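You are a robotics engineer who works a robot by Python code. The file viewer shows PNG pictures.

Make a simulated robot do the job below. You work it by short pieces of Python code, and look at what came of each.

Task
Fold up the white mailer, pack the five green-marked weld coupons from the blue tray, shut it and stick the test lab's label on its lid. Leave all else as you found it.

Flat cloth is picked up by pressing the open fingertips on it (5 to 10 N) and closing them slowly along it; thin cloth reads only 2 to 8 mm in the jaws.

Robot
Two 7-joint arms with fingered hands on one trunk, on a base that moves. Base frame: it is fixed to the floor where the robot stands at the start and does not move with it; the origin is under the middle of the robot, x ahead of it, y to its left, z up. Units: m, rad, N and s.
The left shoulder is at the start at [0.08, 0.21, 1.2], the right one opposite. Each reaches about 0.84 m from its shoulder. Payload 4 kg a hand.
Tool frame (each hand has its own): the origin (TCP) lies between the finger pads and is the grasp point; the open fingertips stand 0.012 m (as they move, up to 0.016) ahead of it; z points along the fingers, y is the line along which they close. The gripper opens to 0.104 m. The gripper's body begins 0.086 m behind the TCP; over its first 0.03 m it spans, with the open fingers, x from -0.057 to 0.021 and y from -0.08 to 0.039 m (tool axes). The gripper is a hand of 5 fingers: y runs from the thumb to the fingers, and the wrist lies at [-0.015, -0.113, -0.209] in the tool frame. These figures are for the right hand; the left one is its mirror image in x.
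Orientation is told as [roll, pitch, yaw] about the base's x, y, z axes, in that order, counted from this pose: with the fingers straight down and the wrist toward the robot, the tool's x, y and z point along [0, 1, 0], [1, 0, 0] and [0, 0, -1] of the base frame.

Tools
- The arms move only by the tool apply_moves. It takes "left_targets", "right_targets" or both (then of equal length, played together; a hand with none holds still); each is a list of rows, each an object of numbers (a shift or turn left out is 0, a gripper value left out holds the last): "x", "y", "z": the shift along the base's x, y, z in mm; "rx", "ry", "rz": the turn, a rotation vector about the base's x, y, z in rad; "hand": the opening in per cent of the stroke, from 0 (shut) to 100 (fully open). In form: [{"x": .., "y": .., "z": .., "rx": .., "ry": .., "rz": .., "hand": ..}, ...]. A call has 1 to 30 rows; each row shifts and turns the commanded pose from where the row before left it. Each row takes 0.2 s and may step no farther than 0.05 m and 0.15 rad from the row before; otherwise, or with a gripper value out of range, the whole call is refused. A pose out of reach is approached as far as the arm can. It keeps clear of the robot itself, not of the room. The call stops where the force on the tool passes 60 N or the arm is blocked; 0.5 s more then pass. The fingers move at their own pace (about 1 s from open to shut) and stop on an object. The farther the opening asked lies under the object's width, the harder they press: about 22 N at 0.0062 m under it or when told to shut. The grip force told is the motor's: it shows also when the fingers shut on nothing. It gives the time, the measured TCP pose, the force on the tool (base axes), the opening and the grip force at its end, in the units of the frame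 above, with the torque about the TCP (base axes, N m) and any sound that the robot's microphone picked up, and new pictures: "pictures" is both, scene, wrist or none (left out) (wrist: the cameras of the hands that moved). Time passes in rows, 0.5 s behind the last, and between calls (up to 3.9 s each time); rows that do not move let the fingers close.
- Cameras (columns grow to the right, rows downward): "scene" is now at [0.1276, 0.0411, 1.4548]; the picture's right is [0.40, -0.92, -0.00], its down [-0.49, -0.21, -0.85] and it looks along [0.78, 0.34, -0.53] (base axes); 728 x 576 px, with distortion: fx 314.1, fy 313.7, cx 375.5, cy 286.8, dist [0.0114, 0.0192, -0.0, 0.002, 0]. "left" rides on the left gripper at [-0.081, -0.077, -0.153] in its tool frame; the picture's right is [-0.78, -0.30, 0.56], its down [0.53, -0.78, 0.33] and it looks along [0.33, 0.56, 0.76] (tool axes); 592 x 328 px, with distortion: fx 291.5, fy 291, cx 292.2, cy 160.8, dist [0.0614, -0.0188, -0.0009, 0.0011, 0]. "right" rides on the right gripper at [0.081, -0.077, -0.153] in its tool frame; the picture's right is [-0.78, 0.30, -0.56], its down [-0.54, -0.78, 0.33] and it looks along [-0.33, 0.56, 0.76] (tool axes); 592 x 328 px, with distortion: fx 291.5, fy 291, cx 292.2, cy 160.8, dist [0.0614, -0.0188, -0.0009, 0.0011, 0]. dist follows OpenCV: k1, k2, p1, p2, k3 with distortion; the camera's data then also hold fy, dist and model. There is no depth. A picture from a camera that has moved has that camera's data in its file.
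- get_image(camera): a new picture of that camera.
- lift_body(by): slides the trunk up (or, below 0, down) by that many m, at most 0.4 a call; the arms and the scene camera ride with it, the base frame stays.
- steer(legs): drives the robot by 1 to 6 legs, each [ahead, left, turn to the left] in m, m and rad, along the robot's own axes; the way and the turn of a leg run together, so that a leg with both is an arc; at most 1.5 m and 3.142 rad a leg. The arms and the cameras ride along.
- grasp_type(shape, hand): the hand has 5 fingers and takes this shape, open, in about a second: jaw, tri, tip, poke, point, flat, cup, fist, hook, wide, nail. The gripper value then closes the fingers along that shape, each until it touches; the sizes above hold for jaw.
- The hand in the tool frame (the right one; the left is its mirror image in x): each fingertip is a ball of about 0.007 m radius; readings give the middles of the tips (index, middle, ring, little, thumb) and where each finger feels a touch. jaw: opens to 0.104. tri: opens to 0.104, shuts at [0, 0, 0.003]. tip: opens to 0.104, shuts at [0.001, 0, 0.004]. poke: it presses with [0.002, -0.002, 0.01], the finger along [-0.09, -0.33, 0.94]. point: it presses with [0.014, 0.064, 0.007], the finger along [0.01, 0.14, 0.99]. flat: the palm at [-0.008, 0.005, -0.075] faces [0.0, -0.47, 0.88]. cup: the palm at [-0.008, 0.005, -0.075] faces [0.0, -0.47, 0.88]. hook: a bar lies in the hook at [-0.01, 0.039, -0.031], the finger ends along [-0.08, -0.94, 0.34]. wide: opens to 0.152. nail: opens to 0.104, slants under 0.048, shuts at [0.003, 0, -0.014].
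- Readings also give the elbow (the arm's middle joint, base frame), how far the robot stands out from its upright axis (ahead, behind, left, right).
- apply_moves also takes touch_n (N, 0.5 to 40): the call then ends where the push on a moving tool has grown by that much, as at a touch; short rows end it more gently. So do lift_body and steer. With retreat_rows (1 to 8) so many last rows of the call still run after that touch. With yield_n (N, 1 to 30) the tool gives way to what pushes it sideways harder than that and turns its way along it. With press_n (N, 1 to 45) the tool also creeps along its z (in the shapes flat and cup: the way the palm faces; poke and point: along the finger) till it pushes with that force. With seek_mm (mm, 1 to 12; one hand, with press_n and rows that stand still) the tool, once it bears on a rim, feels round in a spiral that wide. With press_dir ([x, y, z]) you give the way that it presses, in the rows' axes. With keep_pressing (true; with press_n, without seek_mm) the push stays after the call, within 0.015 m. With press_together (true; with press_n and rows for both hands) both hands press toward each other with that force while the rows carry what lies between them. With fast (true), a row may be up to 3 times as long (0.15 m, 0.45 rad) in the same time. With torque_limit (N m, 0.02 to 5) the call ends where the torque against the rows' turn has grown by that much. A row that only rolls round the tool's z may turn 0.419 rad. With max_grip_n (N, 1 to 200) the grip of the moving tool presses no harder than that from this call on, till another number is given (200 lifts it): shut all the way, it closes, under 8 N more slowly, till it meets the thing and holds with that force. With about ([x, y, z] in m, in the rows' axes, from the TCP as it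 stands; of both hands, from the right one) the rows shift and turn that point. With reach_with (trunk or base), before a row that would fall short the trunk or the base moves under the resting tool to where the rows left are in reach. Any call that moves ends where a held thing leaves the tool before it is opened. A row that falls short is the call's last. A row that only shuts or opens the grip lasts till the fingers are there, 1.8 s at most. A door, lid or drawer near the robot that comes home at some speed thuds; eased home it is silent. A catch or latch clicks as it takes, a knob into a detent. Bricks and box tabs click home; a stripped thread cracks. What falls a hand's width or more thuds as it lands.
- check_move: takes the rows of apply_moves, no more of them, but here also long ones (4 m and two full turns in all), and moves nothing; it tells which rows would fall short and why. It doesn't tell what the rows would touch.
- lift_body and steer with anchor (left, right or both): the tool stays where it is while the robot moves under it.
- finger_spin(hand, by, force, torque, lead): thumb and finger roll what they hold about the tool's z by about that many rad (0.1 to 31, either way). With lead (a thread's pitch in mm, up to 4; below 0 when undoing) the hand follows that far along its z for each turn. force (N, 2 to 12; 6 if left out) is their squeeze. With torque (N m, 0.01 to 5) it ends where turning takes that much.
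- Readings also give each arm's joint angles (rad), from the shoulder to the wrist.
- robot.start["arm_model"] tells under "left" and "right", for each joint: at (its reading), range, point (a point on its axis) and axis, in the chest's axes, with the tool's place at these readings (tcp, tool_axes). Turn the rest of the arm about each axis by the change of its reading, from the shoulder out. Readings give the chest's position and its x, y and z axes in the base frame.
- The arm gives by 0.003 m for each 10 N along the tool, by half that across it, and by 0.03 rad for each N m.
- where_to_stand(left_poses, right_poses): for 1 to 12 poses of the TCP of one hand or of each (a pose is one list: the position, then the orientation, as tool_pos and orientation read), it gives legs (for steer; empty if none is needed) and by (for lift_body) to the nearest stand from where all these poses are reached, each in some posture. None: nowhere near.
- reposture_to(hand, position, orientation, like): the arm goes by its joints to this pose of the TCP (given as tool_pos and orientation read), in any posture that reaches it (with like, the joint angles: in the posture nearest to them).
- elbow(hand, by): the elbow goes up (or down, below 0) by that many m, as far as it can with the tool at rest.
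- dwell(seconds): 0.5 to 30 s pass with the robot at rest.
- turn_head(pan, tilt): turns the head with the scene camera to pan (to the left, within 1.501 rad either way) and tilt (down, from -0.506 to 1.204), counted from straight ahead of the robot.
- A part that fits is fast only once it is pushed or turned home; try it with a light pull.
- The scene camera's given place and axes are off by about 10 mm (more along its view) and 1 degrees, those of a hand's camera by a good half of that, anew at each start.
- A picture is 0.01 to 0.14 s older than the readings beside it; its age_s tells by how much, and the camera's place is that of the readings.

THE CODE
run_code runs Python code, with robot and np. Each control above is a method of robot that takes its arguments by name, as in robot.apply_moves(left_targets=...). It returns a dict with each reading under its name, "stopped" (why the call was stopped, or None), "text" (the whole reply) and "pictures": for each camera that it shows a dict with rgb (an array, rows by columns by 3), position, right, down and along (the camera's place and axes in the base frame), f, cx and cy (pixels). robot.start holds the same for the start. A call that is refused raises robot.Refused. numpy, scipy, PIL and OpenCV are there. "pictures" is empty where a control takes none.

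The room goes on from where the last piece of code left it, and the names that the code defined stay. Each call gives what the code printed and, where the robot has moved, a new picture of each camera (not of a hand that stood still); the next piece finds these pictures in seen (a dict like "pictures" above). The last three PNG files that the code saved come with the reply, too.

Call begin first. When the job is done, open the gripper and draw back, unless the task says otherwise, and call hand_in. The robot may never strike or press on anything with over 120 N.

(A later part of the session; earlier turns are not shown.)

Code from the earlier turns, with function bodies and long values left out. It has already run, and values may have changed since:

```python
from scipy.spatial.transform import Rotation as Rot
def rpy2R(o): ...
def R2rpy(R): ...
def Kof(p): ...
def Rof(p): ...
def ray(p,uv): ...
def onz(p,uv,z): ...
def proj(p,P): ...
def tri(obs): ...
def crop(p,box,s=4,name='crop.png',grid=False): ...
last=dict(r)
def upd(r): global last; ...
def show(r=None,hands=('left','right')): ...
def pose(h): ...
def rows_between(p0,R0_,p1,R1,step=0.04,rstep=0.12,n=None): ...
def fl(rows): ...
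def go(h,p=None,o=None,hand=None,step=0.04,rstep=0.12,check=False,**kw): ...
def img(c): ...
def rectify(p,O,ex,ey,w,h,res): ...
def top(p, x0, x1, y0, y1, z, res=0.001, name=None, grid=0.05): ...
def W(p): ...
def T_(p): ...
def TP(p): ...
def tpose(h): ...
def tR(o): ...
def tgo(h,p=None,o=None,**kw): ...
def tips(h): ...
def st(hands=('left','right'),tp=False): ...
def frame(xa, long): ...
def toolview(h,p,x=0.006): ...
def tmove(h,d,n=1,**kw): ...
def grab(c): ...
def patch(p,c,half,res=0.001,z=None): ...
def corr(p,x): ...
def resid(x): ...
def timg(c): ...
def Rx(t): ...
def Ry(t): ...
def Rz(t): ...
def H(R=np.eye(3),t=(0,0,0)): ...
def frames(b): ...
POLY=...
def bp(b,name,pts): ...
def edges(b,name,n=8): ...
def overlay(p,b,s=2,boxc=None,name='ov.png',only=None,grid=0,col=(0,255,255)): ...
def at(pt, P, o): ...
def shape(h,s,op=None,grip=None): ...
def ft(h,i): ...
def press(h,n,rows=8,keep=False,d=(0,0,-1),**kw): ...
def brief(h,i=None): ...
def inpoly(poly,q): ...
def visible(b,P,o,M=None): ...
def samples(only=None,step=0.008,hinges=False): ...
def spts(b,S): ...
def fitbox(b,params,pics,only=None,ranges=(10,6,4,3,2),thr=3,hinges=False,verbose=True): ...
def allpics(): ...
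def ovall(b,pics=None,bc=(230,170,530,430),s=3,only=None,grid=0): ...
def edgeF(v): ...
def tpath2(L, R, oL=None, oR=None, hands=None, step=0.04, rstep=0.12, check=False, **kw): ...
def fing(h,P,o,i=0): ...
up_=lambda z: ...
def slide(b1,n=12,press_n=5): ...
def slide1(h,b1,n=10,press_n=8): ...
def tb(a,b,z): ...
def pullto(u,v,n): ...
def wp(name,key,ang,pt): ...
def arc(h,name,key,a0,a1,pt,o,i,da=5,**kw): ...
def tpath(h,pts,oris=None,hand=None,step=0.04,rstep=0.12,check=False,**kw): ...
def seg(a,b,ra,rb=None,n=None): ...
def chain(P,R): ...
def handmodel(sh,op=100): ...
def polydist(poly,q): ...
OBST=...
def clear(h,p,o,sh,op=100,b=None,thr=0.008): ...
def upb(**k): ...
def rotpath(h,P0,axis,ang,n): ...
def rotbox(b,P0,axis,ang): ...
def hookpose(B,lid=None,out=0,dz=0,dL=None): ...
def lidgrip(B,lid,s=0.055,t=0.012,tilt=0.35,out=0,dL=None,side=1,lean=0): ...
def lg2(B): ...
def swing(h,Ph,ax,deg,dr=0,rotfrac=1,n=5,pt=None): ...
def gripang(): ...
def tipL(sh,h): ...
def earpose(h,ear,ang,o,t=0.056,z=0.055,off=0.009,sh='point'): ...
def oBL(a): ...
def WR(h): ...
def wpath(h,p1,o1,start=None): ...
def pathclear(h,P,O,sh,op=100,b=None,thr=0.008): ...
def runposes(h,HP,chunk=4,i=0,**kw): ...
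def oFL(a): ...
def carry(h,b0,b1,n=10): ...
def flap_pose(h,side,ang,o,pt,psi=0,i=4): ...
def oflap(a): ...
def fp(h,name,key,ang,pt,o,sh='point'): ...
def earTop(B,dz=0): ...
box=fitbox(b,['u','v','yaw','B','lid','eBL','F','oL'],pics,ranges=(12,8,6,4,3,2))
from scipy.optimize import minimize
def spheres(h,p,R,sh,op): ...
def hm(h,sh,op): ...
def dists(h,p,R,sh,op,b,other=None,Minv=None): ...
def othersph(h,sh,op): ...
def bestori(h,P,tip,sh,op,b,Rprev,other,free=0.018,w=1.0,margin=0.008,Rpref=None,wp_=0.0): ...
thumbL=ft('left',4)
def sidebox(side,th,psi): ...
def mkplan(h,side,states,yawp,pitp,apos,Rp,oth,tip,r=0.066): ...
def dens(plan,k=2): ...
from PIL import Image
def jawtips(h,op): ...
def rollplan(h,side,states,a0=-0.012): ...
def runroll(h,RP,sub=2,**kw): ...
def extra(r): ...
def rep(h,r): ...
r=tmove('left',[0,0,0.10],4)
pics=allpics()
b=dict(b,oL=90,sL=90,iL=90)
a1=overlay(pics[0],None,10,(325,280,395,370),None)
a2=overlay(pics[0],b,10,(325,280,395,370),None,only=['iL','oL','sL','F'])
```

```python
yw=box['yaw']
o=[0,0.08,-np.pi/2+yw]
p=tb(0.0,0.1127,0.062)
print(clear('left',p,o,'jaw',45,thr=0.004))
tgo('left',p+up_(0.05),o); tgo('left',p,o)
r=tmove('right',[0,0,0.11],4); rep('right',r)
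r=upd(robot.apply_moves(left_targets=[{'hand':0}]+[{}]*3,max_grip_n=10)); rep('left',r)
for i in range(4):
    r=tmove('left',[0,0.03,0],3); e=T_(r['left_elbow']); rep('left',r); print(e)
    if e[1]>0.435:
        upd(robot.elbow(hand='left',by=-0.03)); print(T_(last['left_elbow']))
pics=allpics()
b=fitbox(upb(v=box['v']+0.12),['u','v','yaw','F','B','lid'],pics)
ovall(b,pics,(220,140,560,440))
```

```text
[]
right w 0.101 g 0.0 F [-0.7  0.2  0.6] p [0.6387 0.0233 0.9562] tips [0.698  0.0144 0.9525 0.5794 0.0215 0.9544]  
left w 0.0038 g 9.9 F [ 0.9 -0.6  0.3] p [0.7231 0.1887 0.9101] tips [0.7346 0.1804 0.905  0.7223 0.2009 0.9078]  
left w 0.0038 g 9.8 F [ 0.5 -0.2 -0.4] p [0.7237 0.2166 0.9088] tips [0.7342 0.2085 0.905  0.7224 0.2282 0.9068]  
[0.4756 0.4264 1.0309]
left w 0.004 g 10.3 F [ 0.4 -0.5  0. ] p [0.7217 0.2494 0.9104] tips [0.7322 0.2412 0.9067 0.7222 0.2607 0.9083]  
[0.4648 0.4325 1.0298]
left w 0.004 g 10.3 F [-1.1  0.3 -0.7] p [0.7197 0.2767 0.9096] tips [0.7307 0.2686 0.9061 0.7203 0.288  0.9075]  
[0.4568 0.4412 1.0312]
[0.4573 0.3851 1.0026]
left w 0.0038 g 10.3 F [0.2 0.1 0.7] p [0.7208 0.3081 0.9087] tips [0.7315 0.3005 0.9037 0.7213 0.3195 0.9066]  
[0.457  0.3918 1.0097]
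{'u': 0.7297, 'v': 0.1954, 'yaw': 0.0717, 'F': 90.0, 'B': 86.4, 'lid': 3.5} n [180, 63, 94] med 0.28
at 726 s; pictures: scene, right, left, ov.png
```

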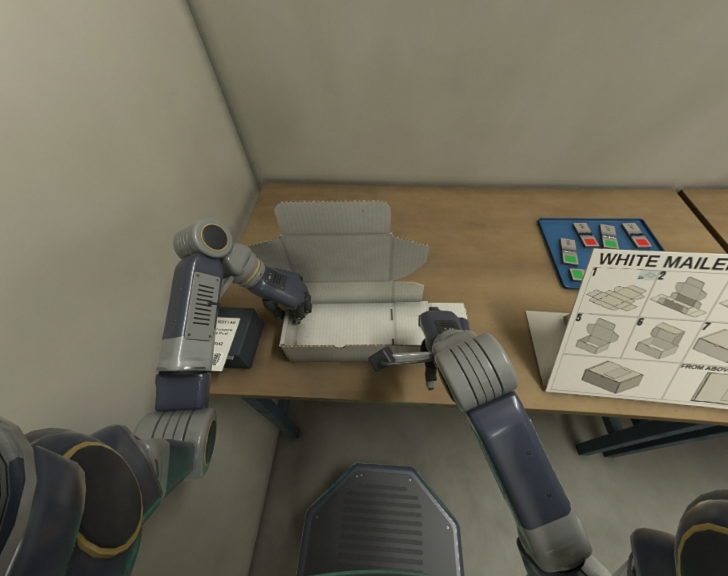

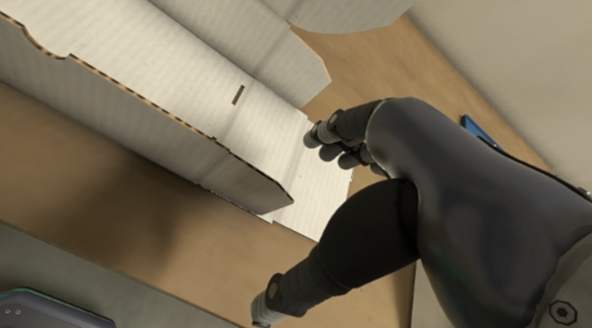

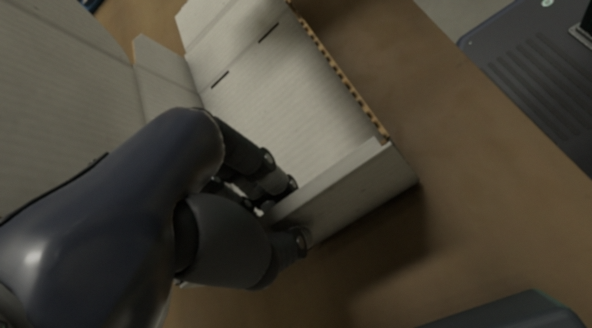

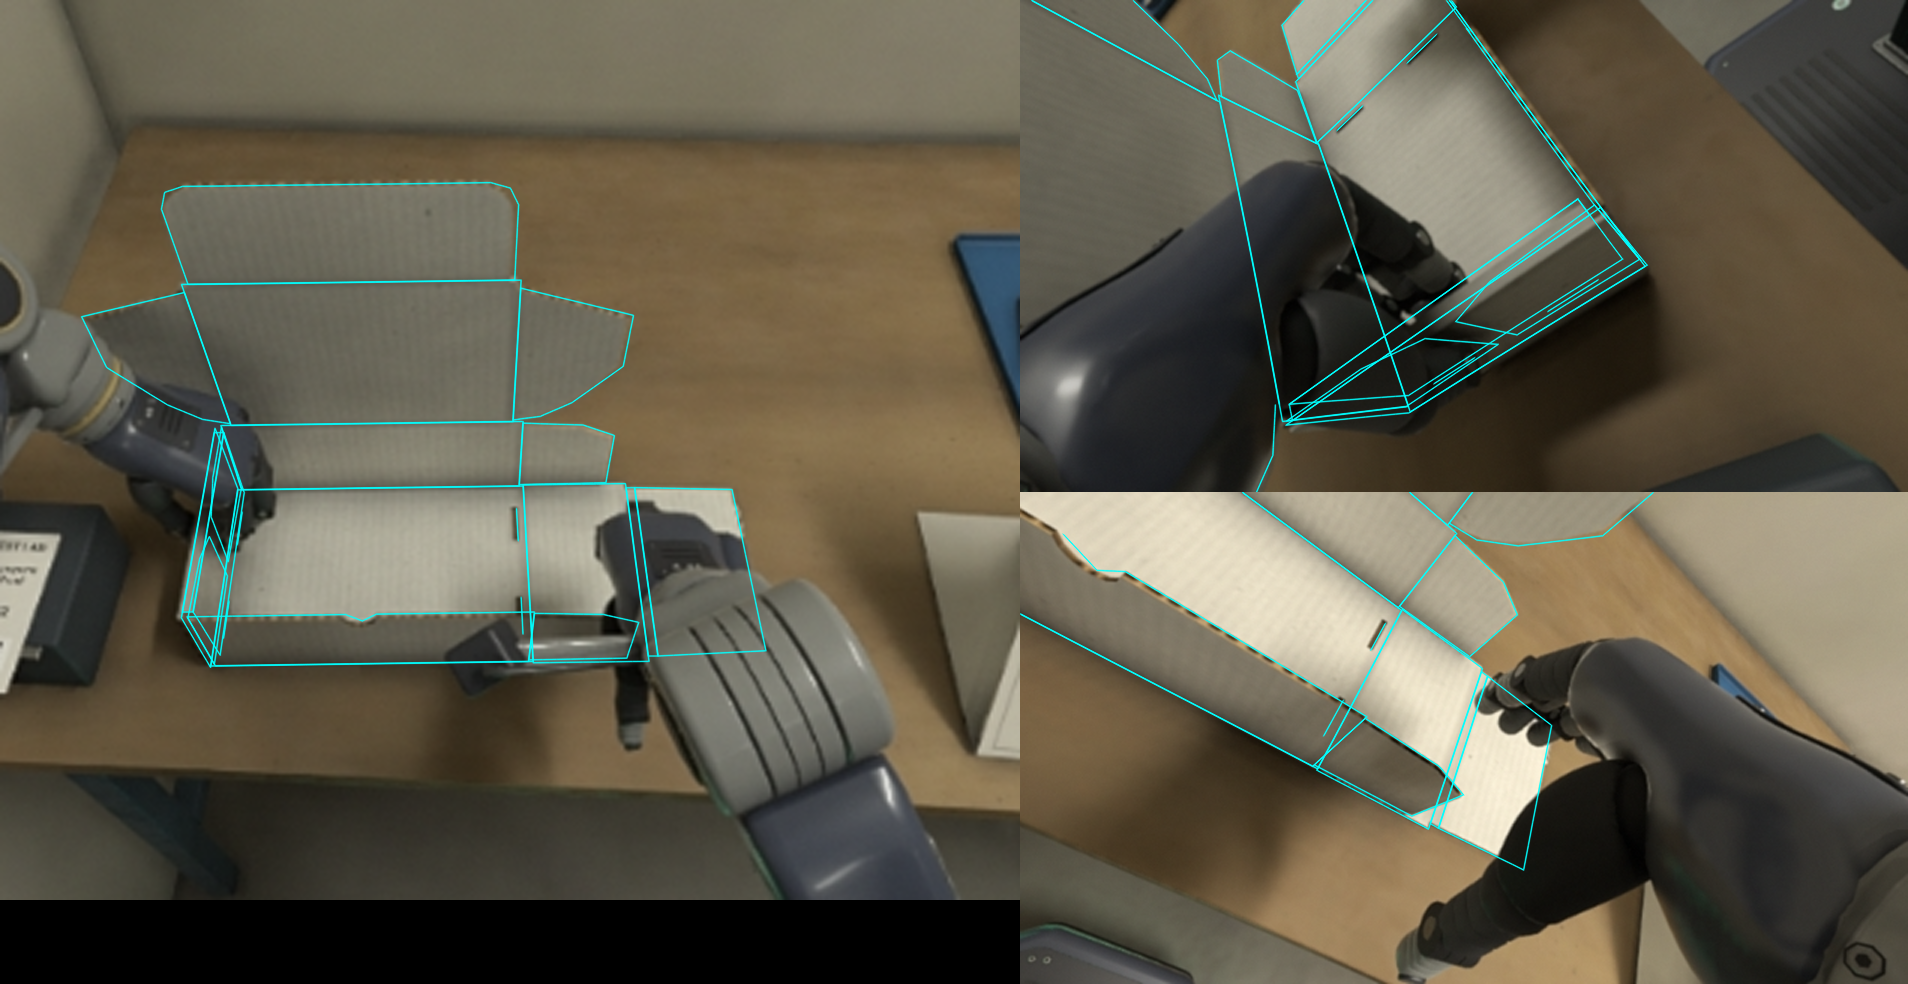

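```python
box.update(b)
r=upd(robot.apply_moves(left_targets=[{'hand':45}]+[{}]*2)); rep('left',r)
tmove('left',[0,0,0.075],3)
yw=box['yaw']
oH=[0,-0.05,yw]; pH=tb(-0.078,0.05,0.013)
P,O=wpath('left',pH+up_(0.12),oH)
print(pathclear('left',P,O,'jaw',45), clear('left',pH,oH,'jaw',100))
def mir(o): return [-o[0],o[1],-o[2]+box['yaw']]
upd(robot.apply_moves(right_targets=[{'z':40}]))
for ear,f in (('eBR',oBL),('eFR',oFL)):
    for a in (0,30,60,90,110,130):
        p,o,bb=earpose('right',ear,a,mir(f(a)))
        print(ear,a,np.round(p,3),np.round(p+tR(o)@WR('right'),3),clear('right',p,o,'point',100,bb,0.005))
```

```text
left w 0.0457 g 0.0 F [ 0.2 -0.3  0.1] p [0.7207 0.3076 0.909 ] tips [0.7319 0.2764 0.9022 0.7205 0.3384 0.9084]  
{} [('palm', 'F', 6), ('palm', 'sL', 7), ('palm', 'iL', 7), ('index', 'base', 1), ('index', 'table', 5), ('middle', 'base', 1), ('middle', 'table', 5), ('ring', 'base', 5), ('little', 'sL', 6), ('little', 'iL', 6), ('thumb', 'table', 1)]
eBR 0 [ 0.843 -0.031  0.898] [ 0.889 -0.163  1.09 ] [('index', 'eBR', 1)]
eBR 30 [ 0.795 -0.031  0.901] [ 0.799 -0.168  1.096] [('index', 'eBR', 1)]
eBR 60 [ 0.752 -0.012  0.903] [ 0.715 -0.14   1.101] [('index', 'eBR', 1)]
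eBR 90 [0.727 0.019 0.905] [ 0.668 -0.097  1.104] [('index', 'eBR', 0)]
eBR 110 [0.72  0.043 0.906] [ 0.651 -0.066  1.106] [('index', 'eBR', 0)]
eBR 130 [0.723 0.064 0.905] [ 0.649 -0.041  1.106] [('index', 'eBR', 1)]
eFR 0 [ 0.624 -0.035  0.906] [ 0.573 -0.142  1.112] [('index', 'eFR', 0)]
eFR 30 [ 0.654 -0.031  0.904] [ 0.612 -0.148  1.107] [('index', 'eFR', 1)]
eFR 60 [ 0.678 -0.013  0.903] [ 0.644 -0.139  1.102] [('index', 'eFR', 0)]
eFR 90 [0.689 0.014 0.901] [ 0.665 -0.121  1.096] [('index', 'eFR', 1)]
eFR 110 [0.689 0.033 0.9  ] [ 0.672 -0.107  1.091] [('index', 'eFR', 0)]
eFR 130 [0.681 0.051 0.9  ] [ 0.667 -0.093  1.089] [('index', 'eFR', 1)]
at 729 s; pictures: scene, right, left
```

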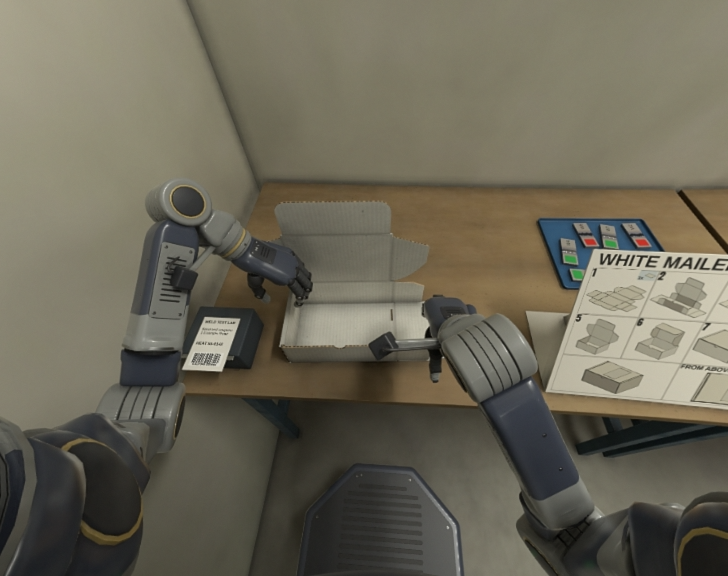

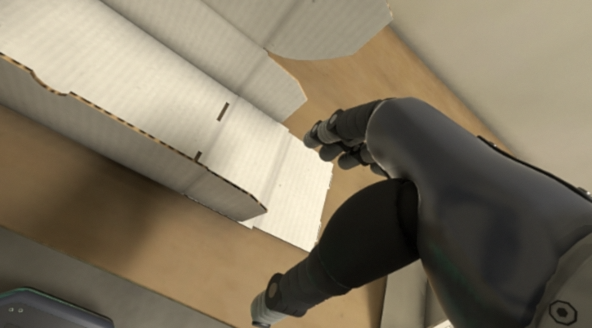

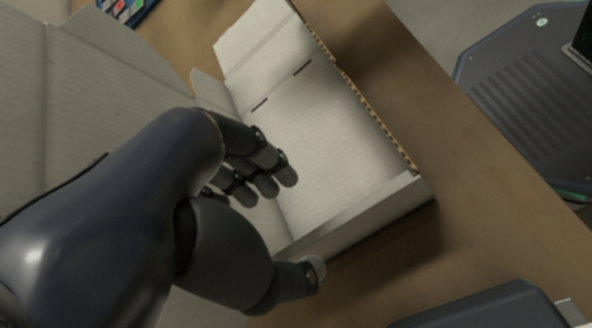

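```python
pH=tb(-0.078,0.04,0.016)
P,O=wpath('left',pH+up_(0.12),oH); tpath('left',P,O); shape('left','jaw',100,200)
tgo('left',pH,oH,step=0.03); r=press('left',20,8,True); st(['left'])
oth=othersph('left','jaw',100)
def bestori2(h,P,tip,sh,op,b,Rprev,other,Rpref,vmin=-0.11,free=0.018,w=0.3,wp_=0.5,margin=0.008):
    Minv={k:np.linalg.inv(m) for k,m in frames(b).items()}
    def cost(x):
        R=Rot.from_rotvec(x).as_matrix()@Rprev; p=P-R@tip
        names,A,db,de=dists(h,p,R,sh,op,b,other,Minv)
        m=np.where(np.linalg.norm(A[:,:3]-tip,axis=1)<free,-0.001,margin)
        c=(np.maximum(0,m-db)**2).sum()*1e4+(np.maximum(0,0.006-de)**2).sum()*1e4+w*(x@x)
        c+=wp_*np.sum(Rot.from_matrix(R@Rpref.T).as_rotvec()**2)
        c+=max(0,vmin-(p+R@WR(h))[1])**2*2e3
        return c
    s=minimize(cost,np.zeros(3),method='Nelder-Mead',options=dict(initial_simplex=np.r_[np.zeros((1,3)),np.eye(3)*0.2],xatol=0.01,fatol=1e-3,maxfev=150))
    R=Rot.from_rotvec(s.x).as_matrix()@Rprev
    return P-R@tip,R,s.fun
def earplan(h,ear,angs,Rp,pref,t=0.058,z=0.052):
    out=[]; s=1 if ear[-1]=='L' else -1
    for a in angs:
        bb=upb(**{ear:a}); P=bp(bb,ear,((-z if ear[1]=='F' else z),s*t,-0.009))
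        p,R,c=bestori2(h,P,tipL('point',h),'point',100,bb,Rp,oth,tR(pref(a))); Rp=R; out.append((p,R,bb))
        print(ear,a,np.round(R2rpy(R),2),np.round(p+R@WR(h),3),round(c,2),clear(h,p,R,'point',100,bb,0.005))
    return out
EB=earplan('right','eBR',(0,20,40,60,80,100,115,130),tR([0.1,-0.25,0.5]),lambda a:[0.1,-0.1,0.6])
EF=earplan('right','eFR',(0,20,40,60,80,100,115,130),tR([0.1,0,0.6]),lambda a:[0.15,0,0.7])
```

```text
t 737.5 stopped None
left jaw p [0.6454 0.2295 0.8611] o [ 0.002 -0.057  0.073] F [-4.1  1.3 19.5] w 0.0943 g 0.1 q [0.539, -0.49, -0.616, 2.053, -0.337, -0.939, 0.091] elb [0.222 0.23  1.024]
   left_mean force : [-1.67, 0.62, 16.35]
   left_still pressing with : 20
   left_touch : [None, [0.0083, 0.0632, 0.011], None, None, [-0.0026, -0.0651, 0.0065]]
   right_mean force : [0.13, 0.04, 0.2]
   left joints allow a turn about the tool's z of : [4.712, 0.0]
eBR 0 [0.35 0.35 0.68] [ 0.81  -0.11   1.139] 0.3 [('index', 'eBR', 0)]
eBR 20 [0.34 0.34 0.65] [ 0.785 -0.11   1.141] 0.14 [('index', 'eBR', 1)]
eBR 40 [0.35 0.3  0.59] [ 0.749 -0.11   1.136] 0.13 [('index', 'eBR', 1)]
eBR 60 [0.37 0.18 0.51] [ 0.699 -0.11   1.119] 0.1 [('index', 'eBR', 0)]
eBR 80 [ 0.36 -0.03  0.5 ] [ 0.649 -0.11   1.087] 0.06 [('index', 'eBR', 0)]
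eBR 100 [ 0.29 -0.15  0.55] [ 0.629 -0.096  1.071] 0.03 [('index', 'eBR', 1)]
eBR 115 [ 0.23 -0.2   0.57] [ 0.618 -0.077  1.065] 0.02 [('index', 'eBR', 1)]
eBR 130 [ 0.18 -0.24  0.57] [ 0.615 -0.059  1.06 ] 0.01 [('index', 'eBR', 0)]
eFR 0 [-0.12 -0.3   0.58] [ 0.465 -0.11   1.053] 0.15 [('index', 'eFR', 1)]
eFR 20 [-0.08 -0.31  0.55] [ 0.486 -0.11   1.051] 0.1 [('index', 'eFR', 1)]
eFR 40 [ 0.01 -0.31  0.51] [ 0.508 -0.111  1.048] 0.09 [('index', 'eFR', 1)]
eFR 60 [ 0.12 -0.29  0.49] [ 0.535 -0.11   1.049] 0.08 [('index', 'eFR', 0)]
eFR 80 [ 0.24 -0.21  0.52] [ 0.572 -0.11   1.06 ] 0.06 [('index', 'eFR', 1)]
eFR 100 [ 0.32 -0.13  0.63] [ 0.614 -0.11   1.069] 0.04 [('index', 'eFR', 1)]
eFR 115 [ 0.35 -0.07  0.68] [ 0.633 -0.099  1.076] 0.03 [('index', 'eFR', 1)]
eFR 130 [ 0.38 -0.01  0.81] [ 0.663 -0.09   1.086] 0.04 [('index', 'eFR', 1)]
at 738 s; pictures: scene, left
```

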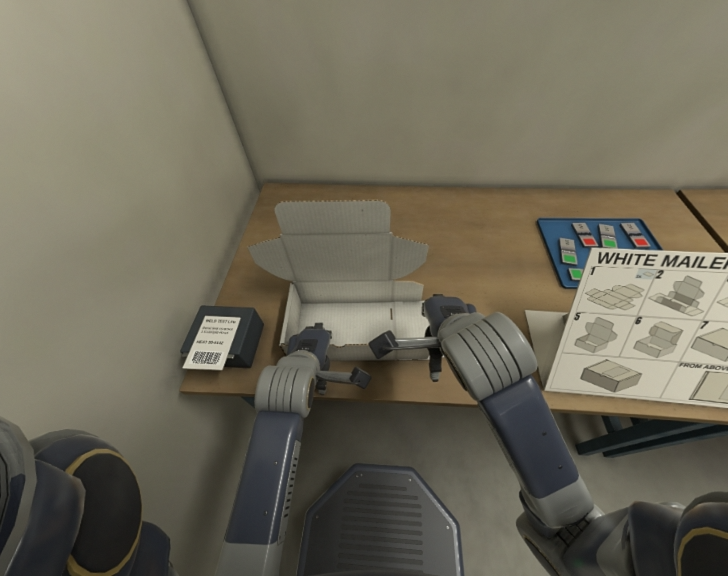

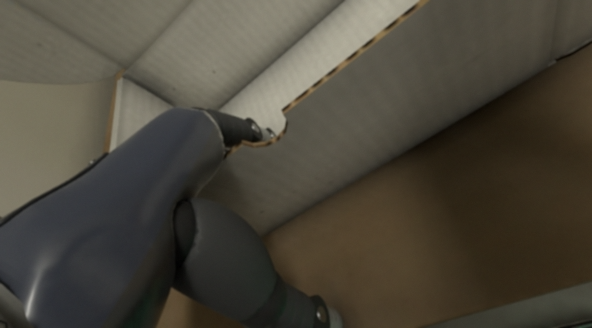

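```python
def carddist(P):
    P=np.atleast_2d(P); t=np.clip(((P[:,0]-0.615)*0.485+(P[:,2]-0.85)*0.875),0,0.305); C=np.c_[0.615+0.485*t,np.clip(P[:,1],-0.66,-0.223),0.85+0.875*t]
    return np.linalg.norm(P-C,axis=1)
def armcard(h='right'):
    p,R=tpose(h); w=p+R@WR(h); e=T_(last[h+'_elbow']); S=np.array([e+(w-e)*t for t in np.linspace(0,1,15)]+[w+(p+R@np.array([-0.015,-0.03,-0.08])-w)*t for t in np.linspace(0,1,6)])
    return round(float(carddist(S).min()),3)
def runposes(h,HP,chunk=4,i=0,**kw):
    for k in range(0,len(HP),chunk):
        r=tpath(h,[x[0] for x in HP[k:k+chunk]],[x[1] for x in HP[k:k+chunk]],**kw)
        e=T_(r[h+'_elbow']); ac=armcard('right'); print('tip',tips(h)[i],'F',np.round(T_(r[h+'_contact_force']),1),'elb',np.round(e,3),'card',ac,'touch',[j for j,x in enumerate(r.get(h+'_touch') or []) if x],extra(r) or '')
        if r['stopped'] or T_(r['left_elbow'])[1]>0.455 or ac<0.065: print('HALT'); return False
    return True
def densT(plan,tip,k=2):
    out=[]
    for (p0,R0,_),(p1,R1,b) in zip(plan[:-1],plan[1:]):
        rv=Rot.from_matrix(R1@R0.T).as_rotvec()
        for t in np.linspace(0,1,k+1)[1:]:
            R=Rot.from_rotvec(rv*t).as_matrix()@R0; tp=(p0+R0@tip)*(1-t)+(p1+R1@tip)*t
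            out.append((tp-R@tip,R,b))
    return out
pics=allpics(); b=fitbox(box,['u','v','yaw','F','B','lid'],pics); box.update(b)
shape('right','point')
tp=tipL('point','right'); pre=[]; Rp=EB[0][1]
for P in [tb(0.096,-0.175,0.054),tb(0.098,-0.203,0.062),tb(0.06,-0.205,0.065),tb(0.02,-0.205,0.075)]:
    p,R,c=bestori2('right',P,tp,'point',100,box,Rp,oth,EB[0][1],vmin=-0.115); Rp=R; pre.insert(0,(p,R,box)); print(np.round(R2rpy(R),2),np.round(p+R@WR('right'),3),round(c,2))
P,O=wpath('right',pre[0][0],pre[0][1]); print(pathclear('right',P,O,'point'))
D=densT(pre+EB[:1],tp,3); print(pathclear('right',[x[0] for x in D],[x[1] for x in D],'point'))
print(tpath('right',P+[x[0] for x in pre+EB],O+[x[1] for x in pre+EB],check=True)); print(armcard())
```

```text
{'u': 0.7287, 'v': 0.1959, 'yaw': 0.0792, 'F': 89.9, 'B': 86.2, 'lid': 3.3} n [173, 17, 115] med 0.28
[0.35 0.35 0.68] [ 0.819 -0.112  1.14 ] 0.0
[0.26 0.41 0.64] [ 0.822 -0.115  1.161] 0.01
[0.24 0.42 0.63] [ 0.784 -0.115  1.166] 0.01
[0.23 0.43 0.63] [ 0.745 -0.115  1.178] 0.01
{}
{('index', 'eBR'): 0}
every row is in reach
right fingertips at the last pose, as now bent (base frame): [[0.773, -0.002, 0.902], [0.717, -0.065, 0.941], [0.72, -0.081, 0.942], [0.725, -0.093, 0.944], [0.742, -0.017, 0.925]]
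0.258
at 744 s; pictures: scene, right
```

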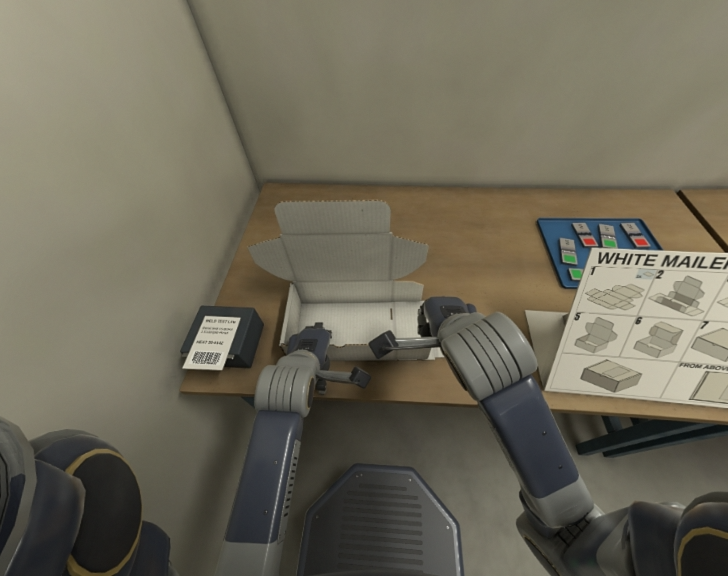

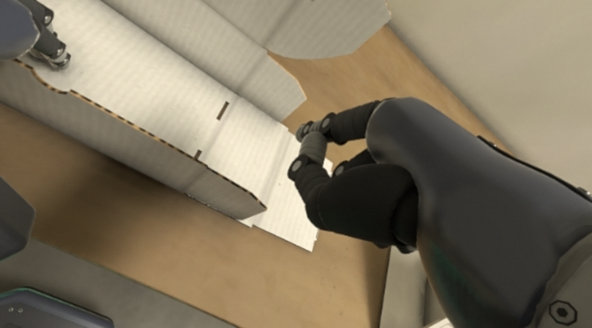

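```python
ok=runposes('right',list(zip(P,O)),3)
if ok: ok=runposes('right',D[:-3],3)
st(['right'])
pics=allpics(); ovall(box,pics,(300,170,640,440))
```

```text
tip [0.7257 0.0336 0.966 ] F [ 0.6 -0.  -0.4] elb [ 0.421 -0.151  0.987] card 0.216 touch [] 
tip [0.7439 0.0126 0.9386] F [-0.4  0.4 -0.8] elb [ 0.457 -0.163  0.999] card 0.172 touch [] 
tip [ 0.7606 -0.0047  0.9252] F [ 0.4 -0.4 -0.8] elb [ 0.502 -0.188  1.022] card 0.118 touch [] 
tip [ 0.7956 -0.0049  0.9132] F [ 0.2 -1.2  0.2] elb [ 0.522 -0.186  1.035] card 0.104 touch [] 
tip [ 0.8387 -0.0024  0.914 ] F [ 0.2 -0.4 -0.1] elb [ 0.551 -0.179  1.054] card 0.091 touch [] 
tip [0.831  0.0282 0.9044] F [-0.3 -0.7  0.9] elb [ 0.543 -0.177  1.045] card 0.094 touch [] 
t 752.8 stopped None
right point p [ 0.7969 -0.0188  0.9221] o [0.349 0.353 0.682] F [-0.3 -0.7  0.9] w 0.0 g 0.1 q [0.246, 0.74, -0.483, 1.164, 0.724, -1.663, -0.234] elb [ 0.543 -0.177  1.045]
   left_still pressing with : 20
   left_touch : [None, [0.0089, 0.0618, 0.01], None, None, [-0.0033, -0.0673, 0.007]]
   right joints allow a turn about the tool's z of : [2.269, -1.047]
at 753 s; pictures: scene, right, ov.png
```

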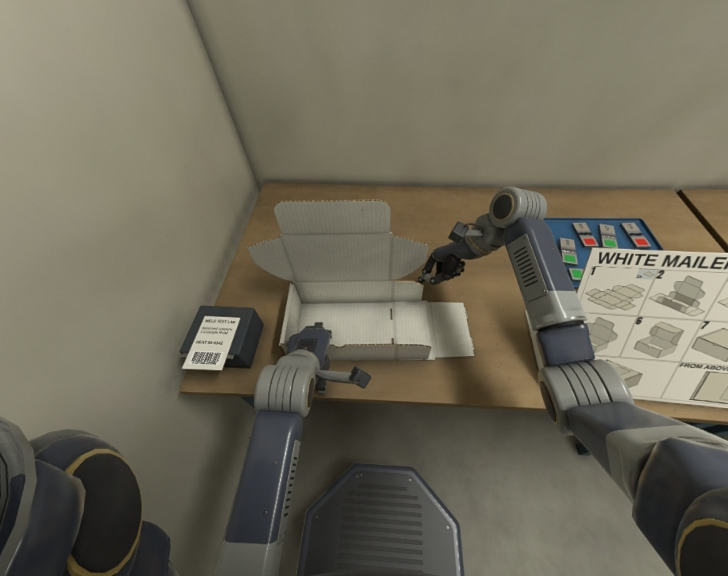

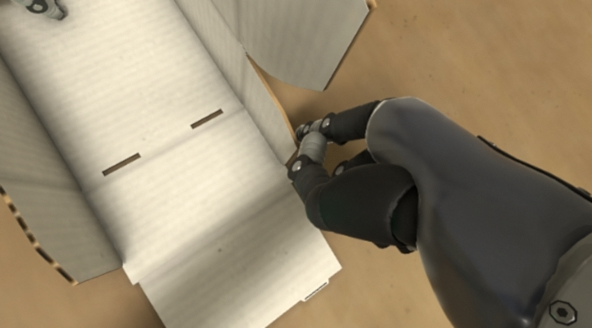

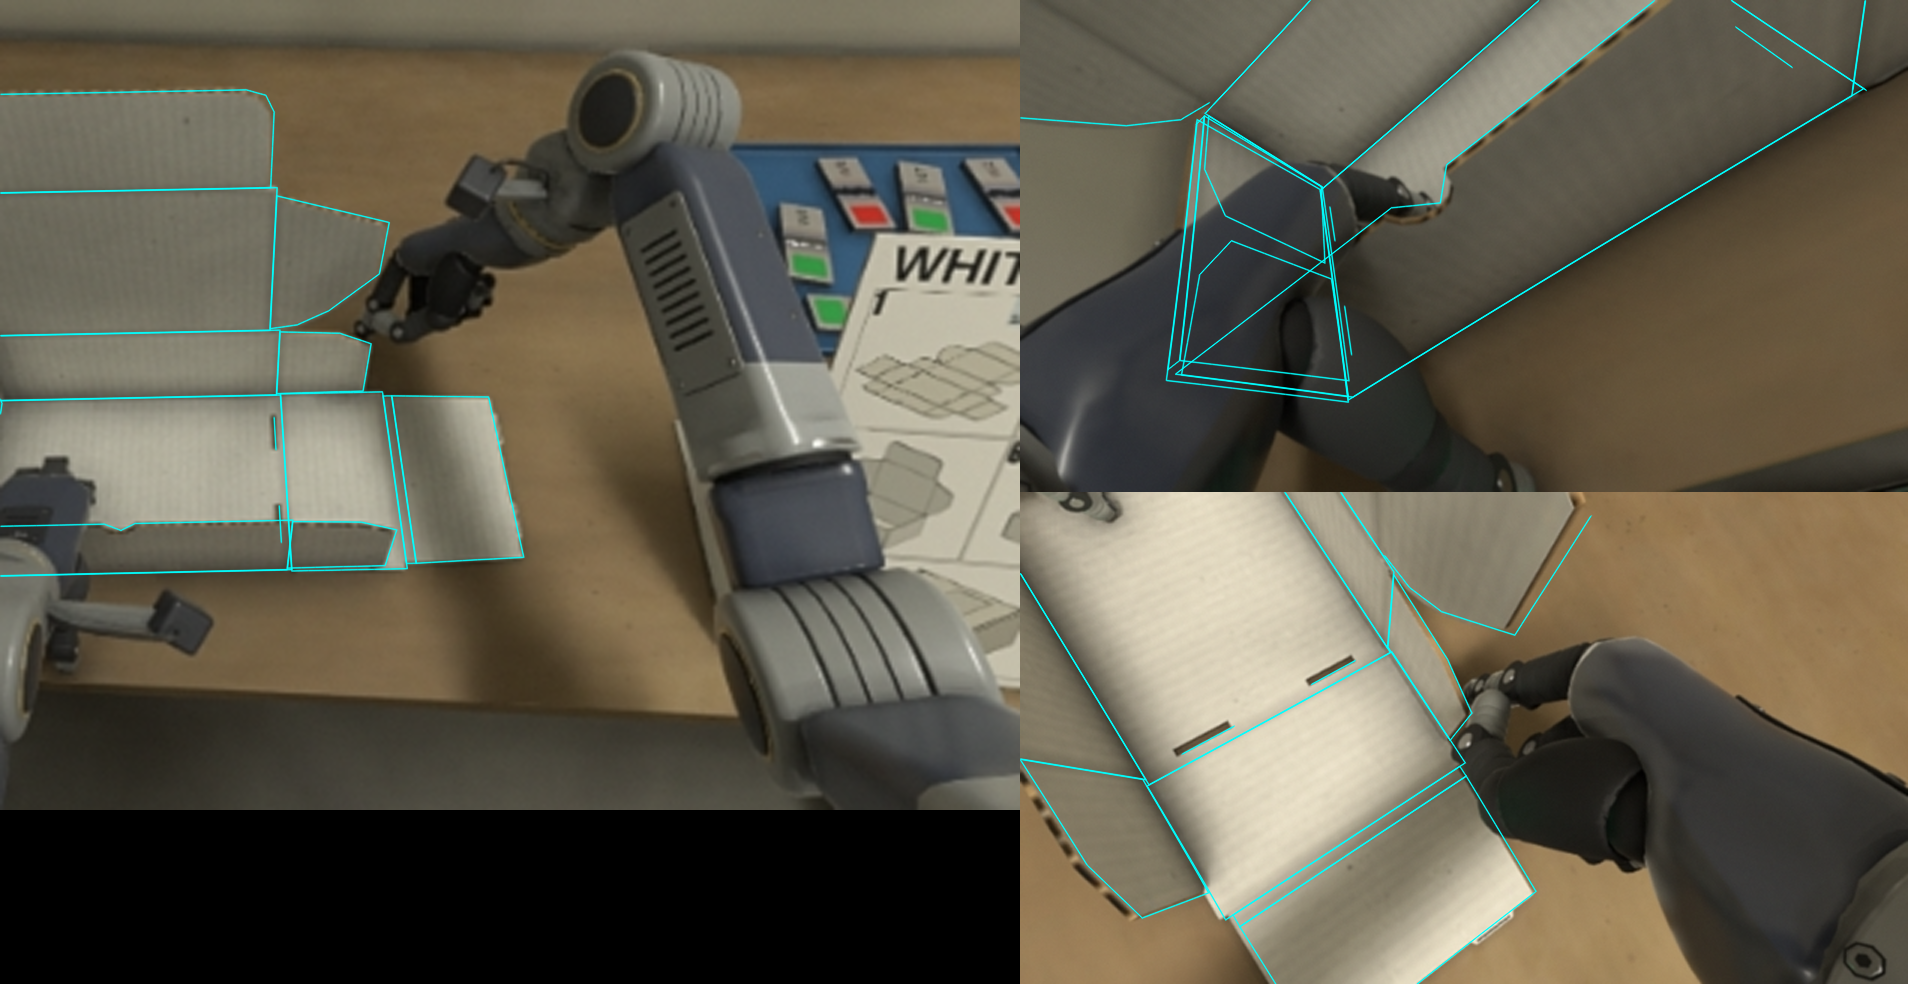

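```python
ok=runposes('right',D[-3:]+densT(EB,tp,2),5)
pics=allpics(); b=fitbox(upb(eBR=128),['u','v','yaw','F','B','lid','eBR'],pics)
ovall(b,pics,(220,170,560,440))
```

```text
tip [0.8093 0.0266 0.9064] F [ 0.8 -0.2 -0.7] elb [ 0.518 -0.175  1.029] card 0.102 touch [0] 
tip [0.7645 0.058  0.9058] F [-0.1 -0.5 -0.6] elb [ 0.396 -0.143  0.983] card 0.136 touch [0] 
tip [0.7546 0.0975 0.9049] F [-0.4 -0.8  0.2] elb [ 0.333 -0.121  0.98 ] card 0.177 touch [0] 
tip [0.761  0.1138 0.9073] F [-1.3 -0.8  0.6] elb [ 0.33  -0.122  0.98 ] card 0.192 touch [0] 
{'u': 0.7299, 'v': 0.1974, 'yaw': 0.0752, 'F': 88.9, 'B': 88.0, 'lid': 1.2, 'eBR': 127.4} n [181, 21, 42] med 0.35
at 761 s; pictures: scene, right, ov.png
```

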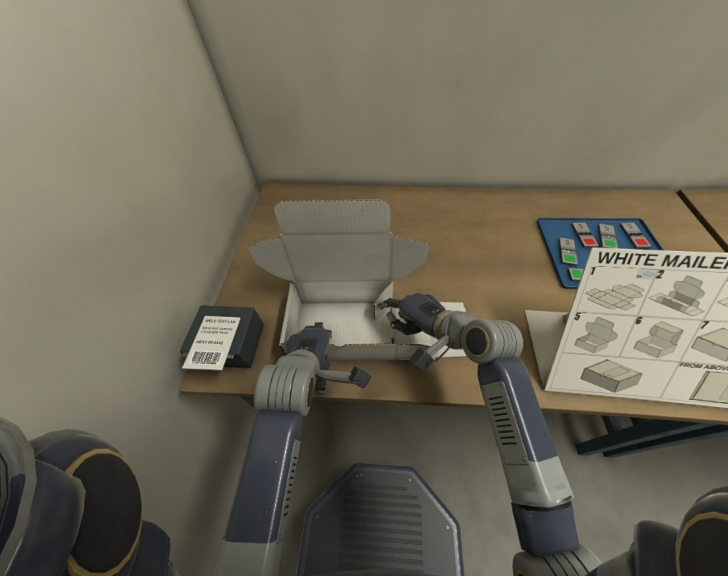

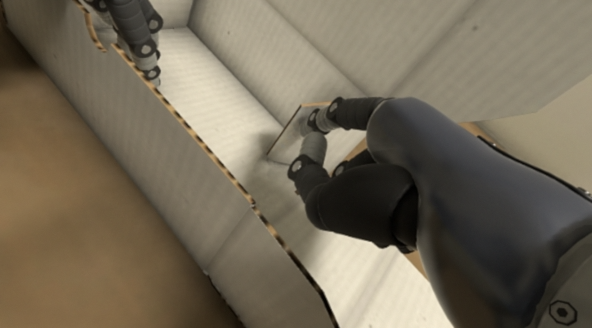

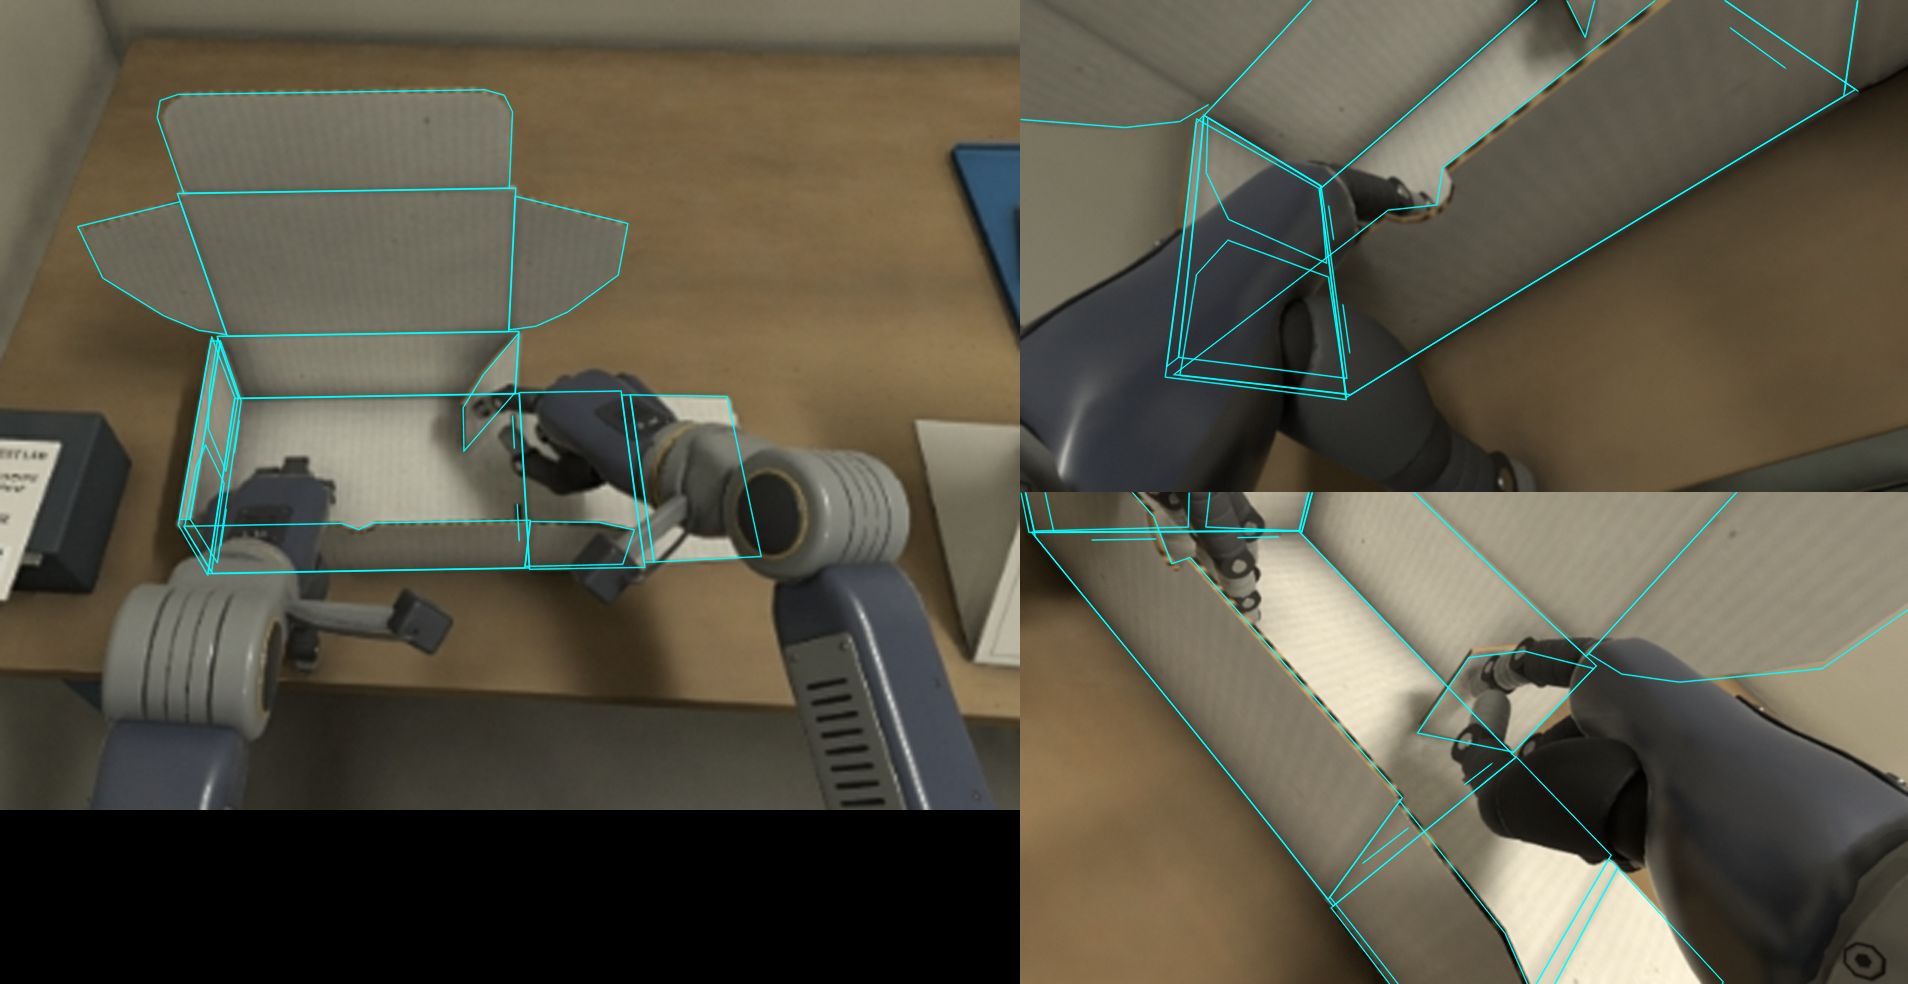

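```python
box.update(u=0.7293,v=0.1965,yaw=0.077,B=87,lid=2.3,F=89.5)
E2=earplan('right','eBR',(136,),EB[-1][1],lambda a:[0.1,-0.1,0.6])
runposes('right',E2,1)
runposes('right',[EB[6],EB[5],EB[4],EB[3]],4)
tmove('right',[-0.01,-0.015,0.06],2)
box['eBR']=90
EF=earplan('right','eFR',(0,20,40,60,80,100,115,126,135),tR([0.1,-0.2,0.5]),lambda a:[0.15,-0.1,0.6])
p0,R0,_=EF[0]; p0=p0+[-0.015,0,0]
P,O=wpath('right',p0+up_(0.06),R0); P.append(p0);O.append(R0); print(pathclear('right',P,O,'point'))
print(tpath('right',P+[x[0] for x in EF],O+[x[1] for x in EF],check=True))
pics=allpics(); b=fitbox(box,['u','v','yaw','F','B','lid','eBR'],pics)
ovall(b,pics,(220,170,560,440))
```

```text
eBR 136 [ 0.15 -0.25  0.57] [ 0.612 -0.05   1.057] 0.02 [('index', 'eBR', 1)]
tip [0.7627 0.1208 0.9052] F [-1.  -0.3  0.2] elb [ 0.33  -0.123  0.983] card 0.203 touch [0] 
tip [0.7719 0.0479 0.907 ] F [ 0.6 -0.5 -0.5] elb [ 0.431 -0.158  0.992] card 0.127 touch [] 
eFR 0 [-0.03 -0.36  0.47] [ 0.456 -0.11   1.039] 0.08 [('index', 'eFR', 1)]
eFR 20 [ 0.01 -0.33  0.46] [ 0.481 -0.11   1.044] 0.05 [('index', 'eFR', 1)]
eFR 40 [ 0.06 -0.31  0.46] [ 0.507 -0.11   1.046] 0.04 [('index', 'eFR', 1)]
eFR 60 [ 0.16 -0.28  0.46] [ 0.535 -0.11   1.048] 0.03 [('index', 'eFR', 1)]
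eFR 80 [ 0.24 -0.24  0.51] [ 0.566 -0.11   1.053] 0.02 [('index', 'eFR', 1)]
eFR 100 [ 0.31 -0.19  0.57] [ 0.592 -0.106  1.058] 0.02 [('index', 'eFR', 1)]
eFR 115 [ 0.36 -0.15  0.6 ] [ 0.607 -0.098  1.063] 0.03 [('index', 'eFR', 1)]
eFR 126 [ 0.38 -0.1   0.74] [ 0.638 -0.099  1.069] 0.05 [('index', 'eFR', 1)]
eFR 135 [ 0.4  -0.08  0.88] [ 0.668 -0.099  1.072] 0.08 [('index', 'eFR', 1)]
{}
every row is in reach
right fingertips at the last pose, as now bent (base frame): [[0.729, -0.01, 0.872], [0.704, -0.063, 0.945], [0.708, -0.079, 0.946], [0.713, -0.09, 0.947], [0.714, -0.02, 0.909]]
{'u': 0.7284, 'v': 0.1955, 'yaw': 0.0824, 'F': 89.8, 'B': 86.1, 'lid': 3.3, 'eBR': 95.6} n [202, 19, 109] med 0.28
at 768 s; pictures: scene, right, ov.png
```

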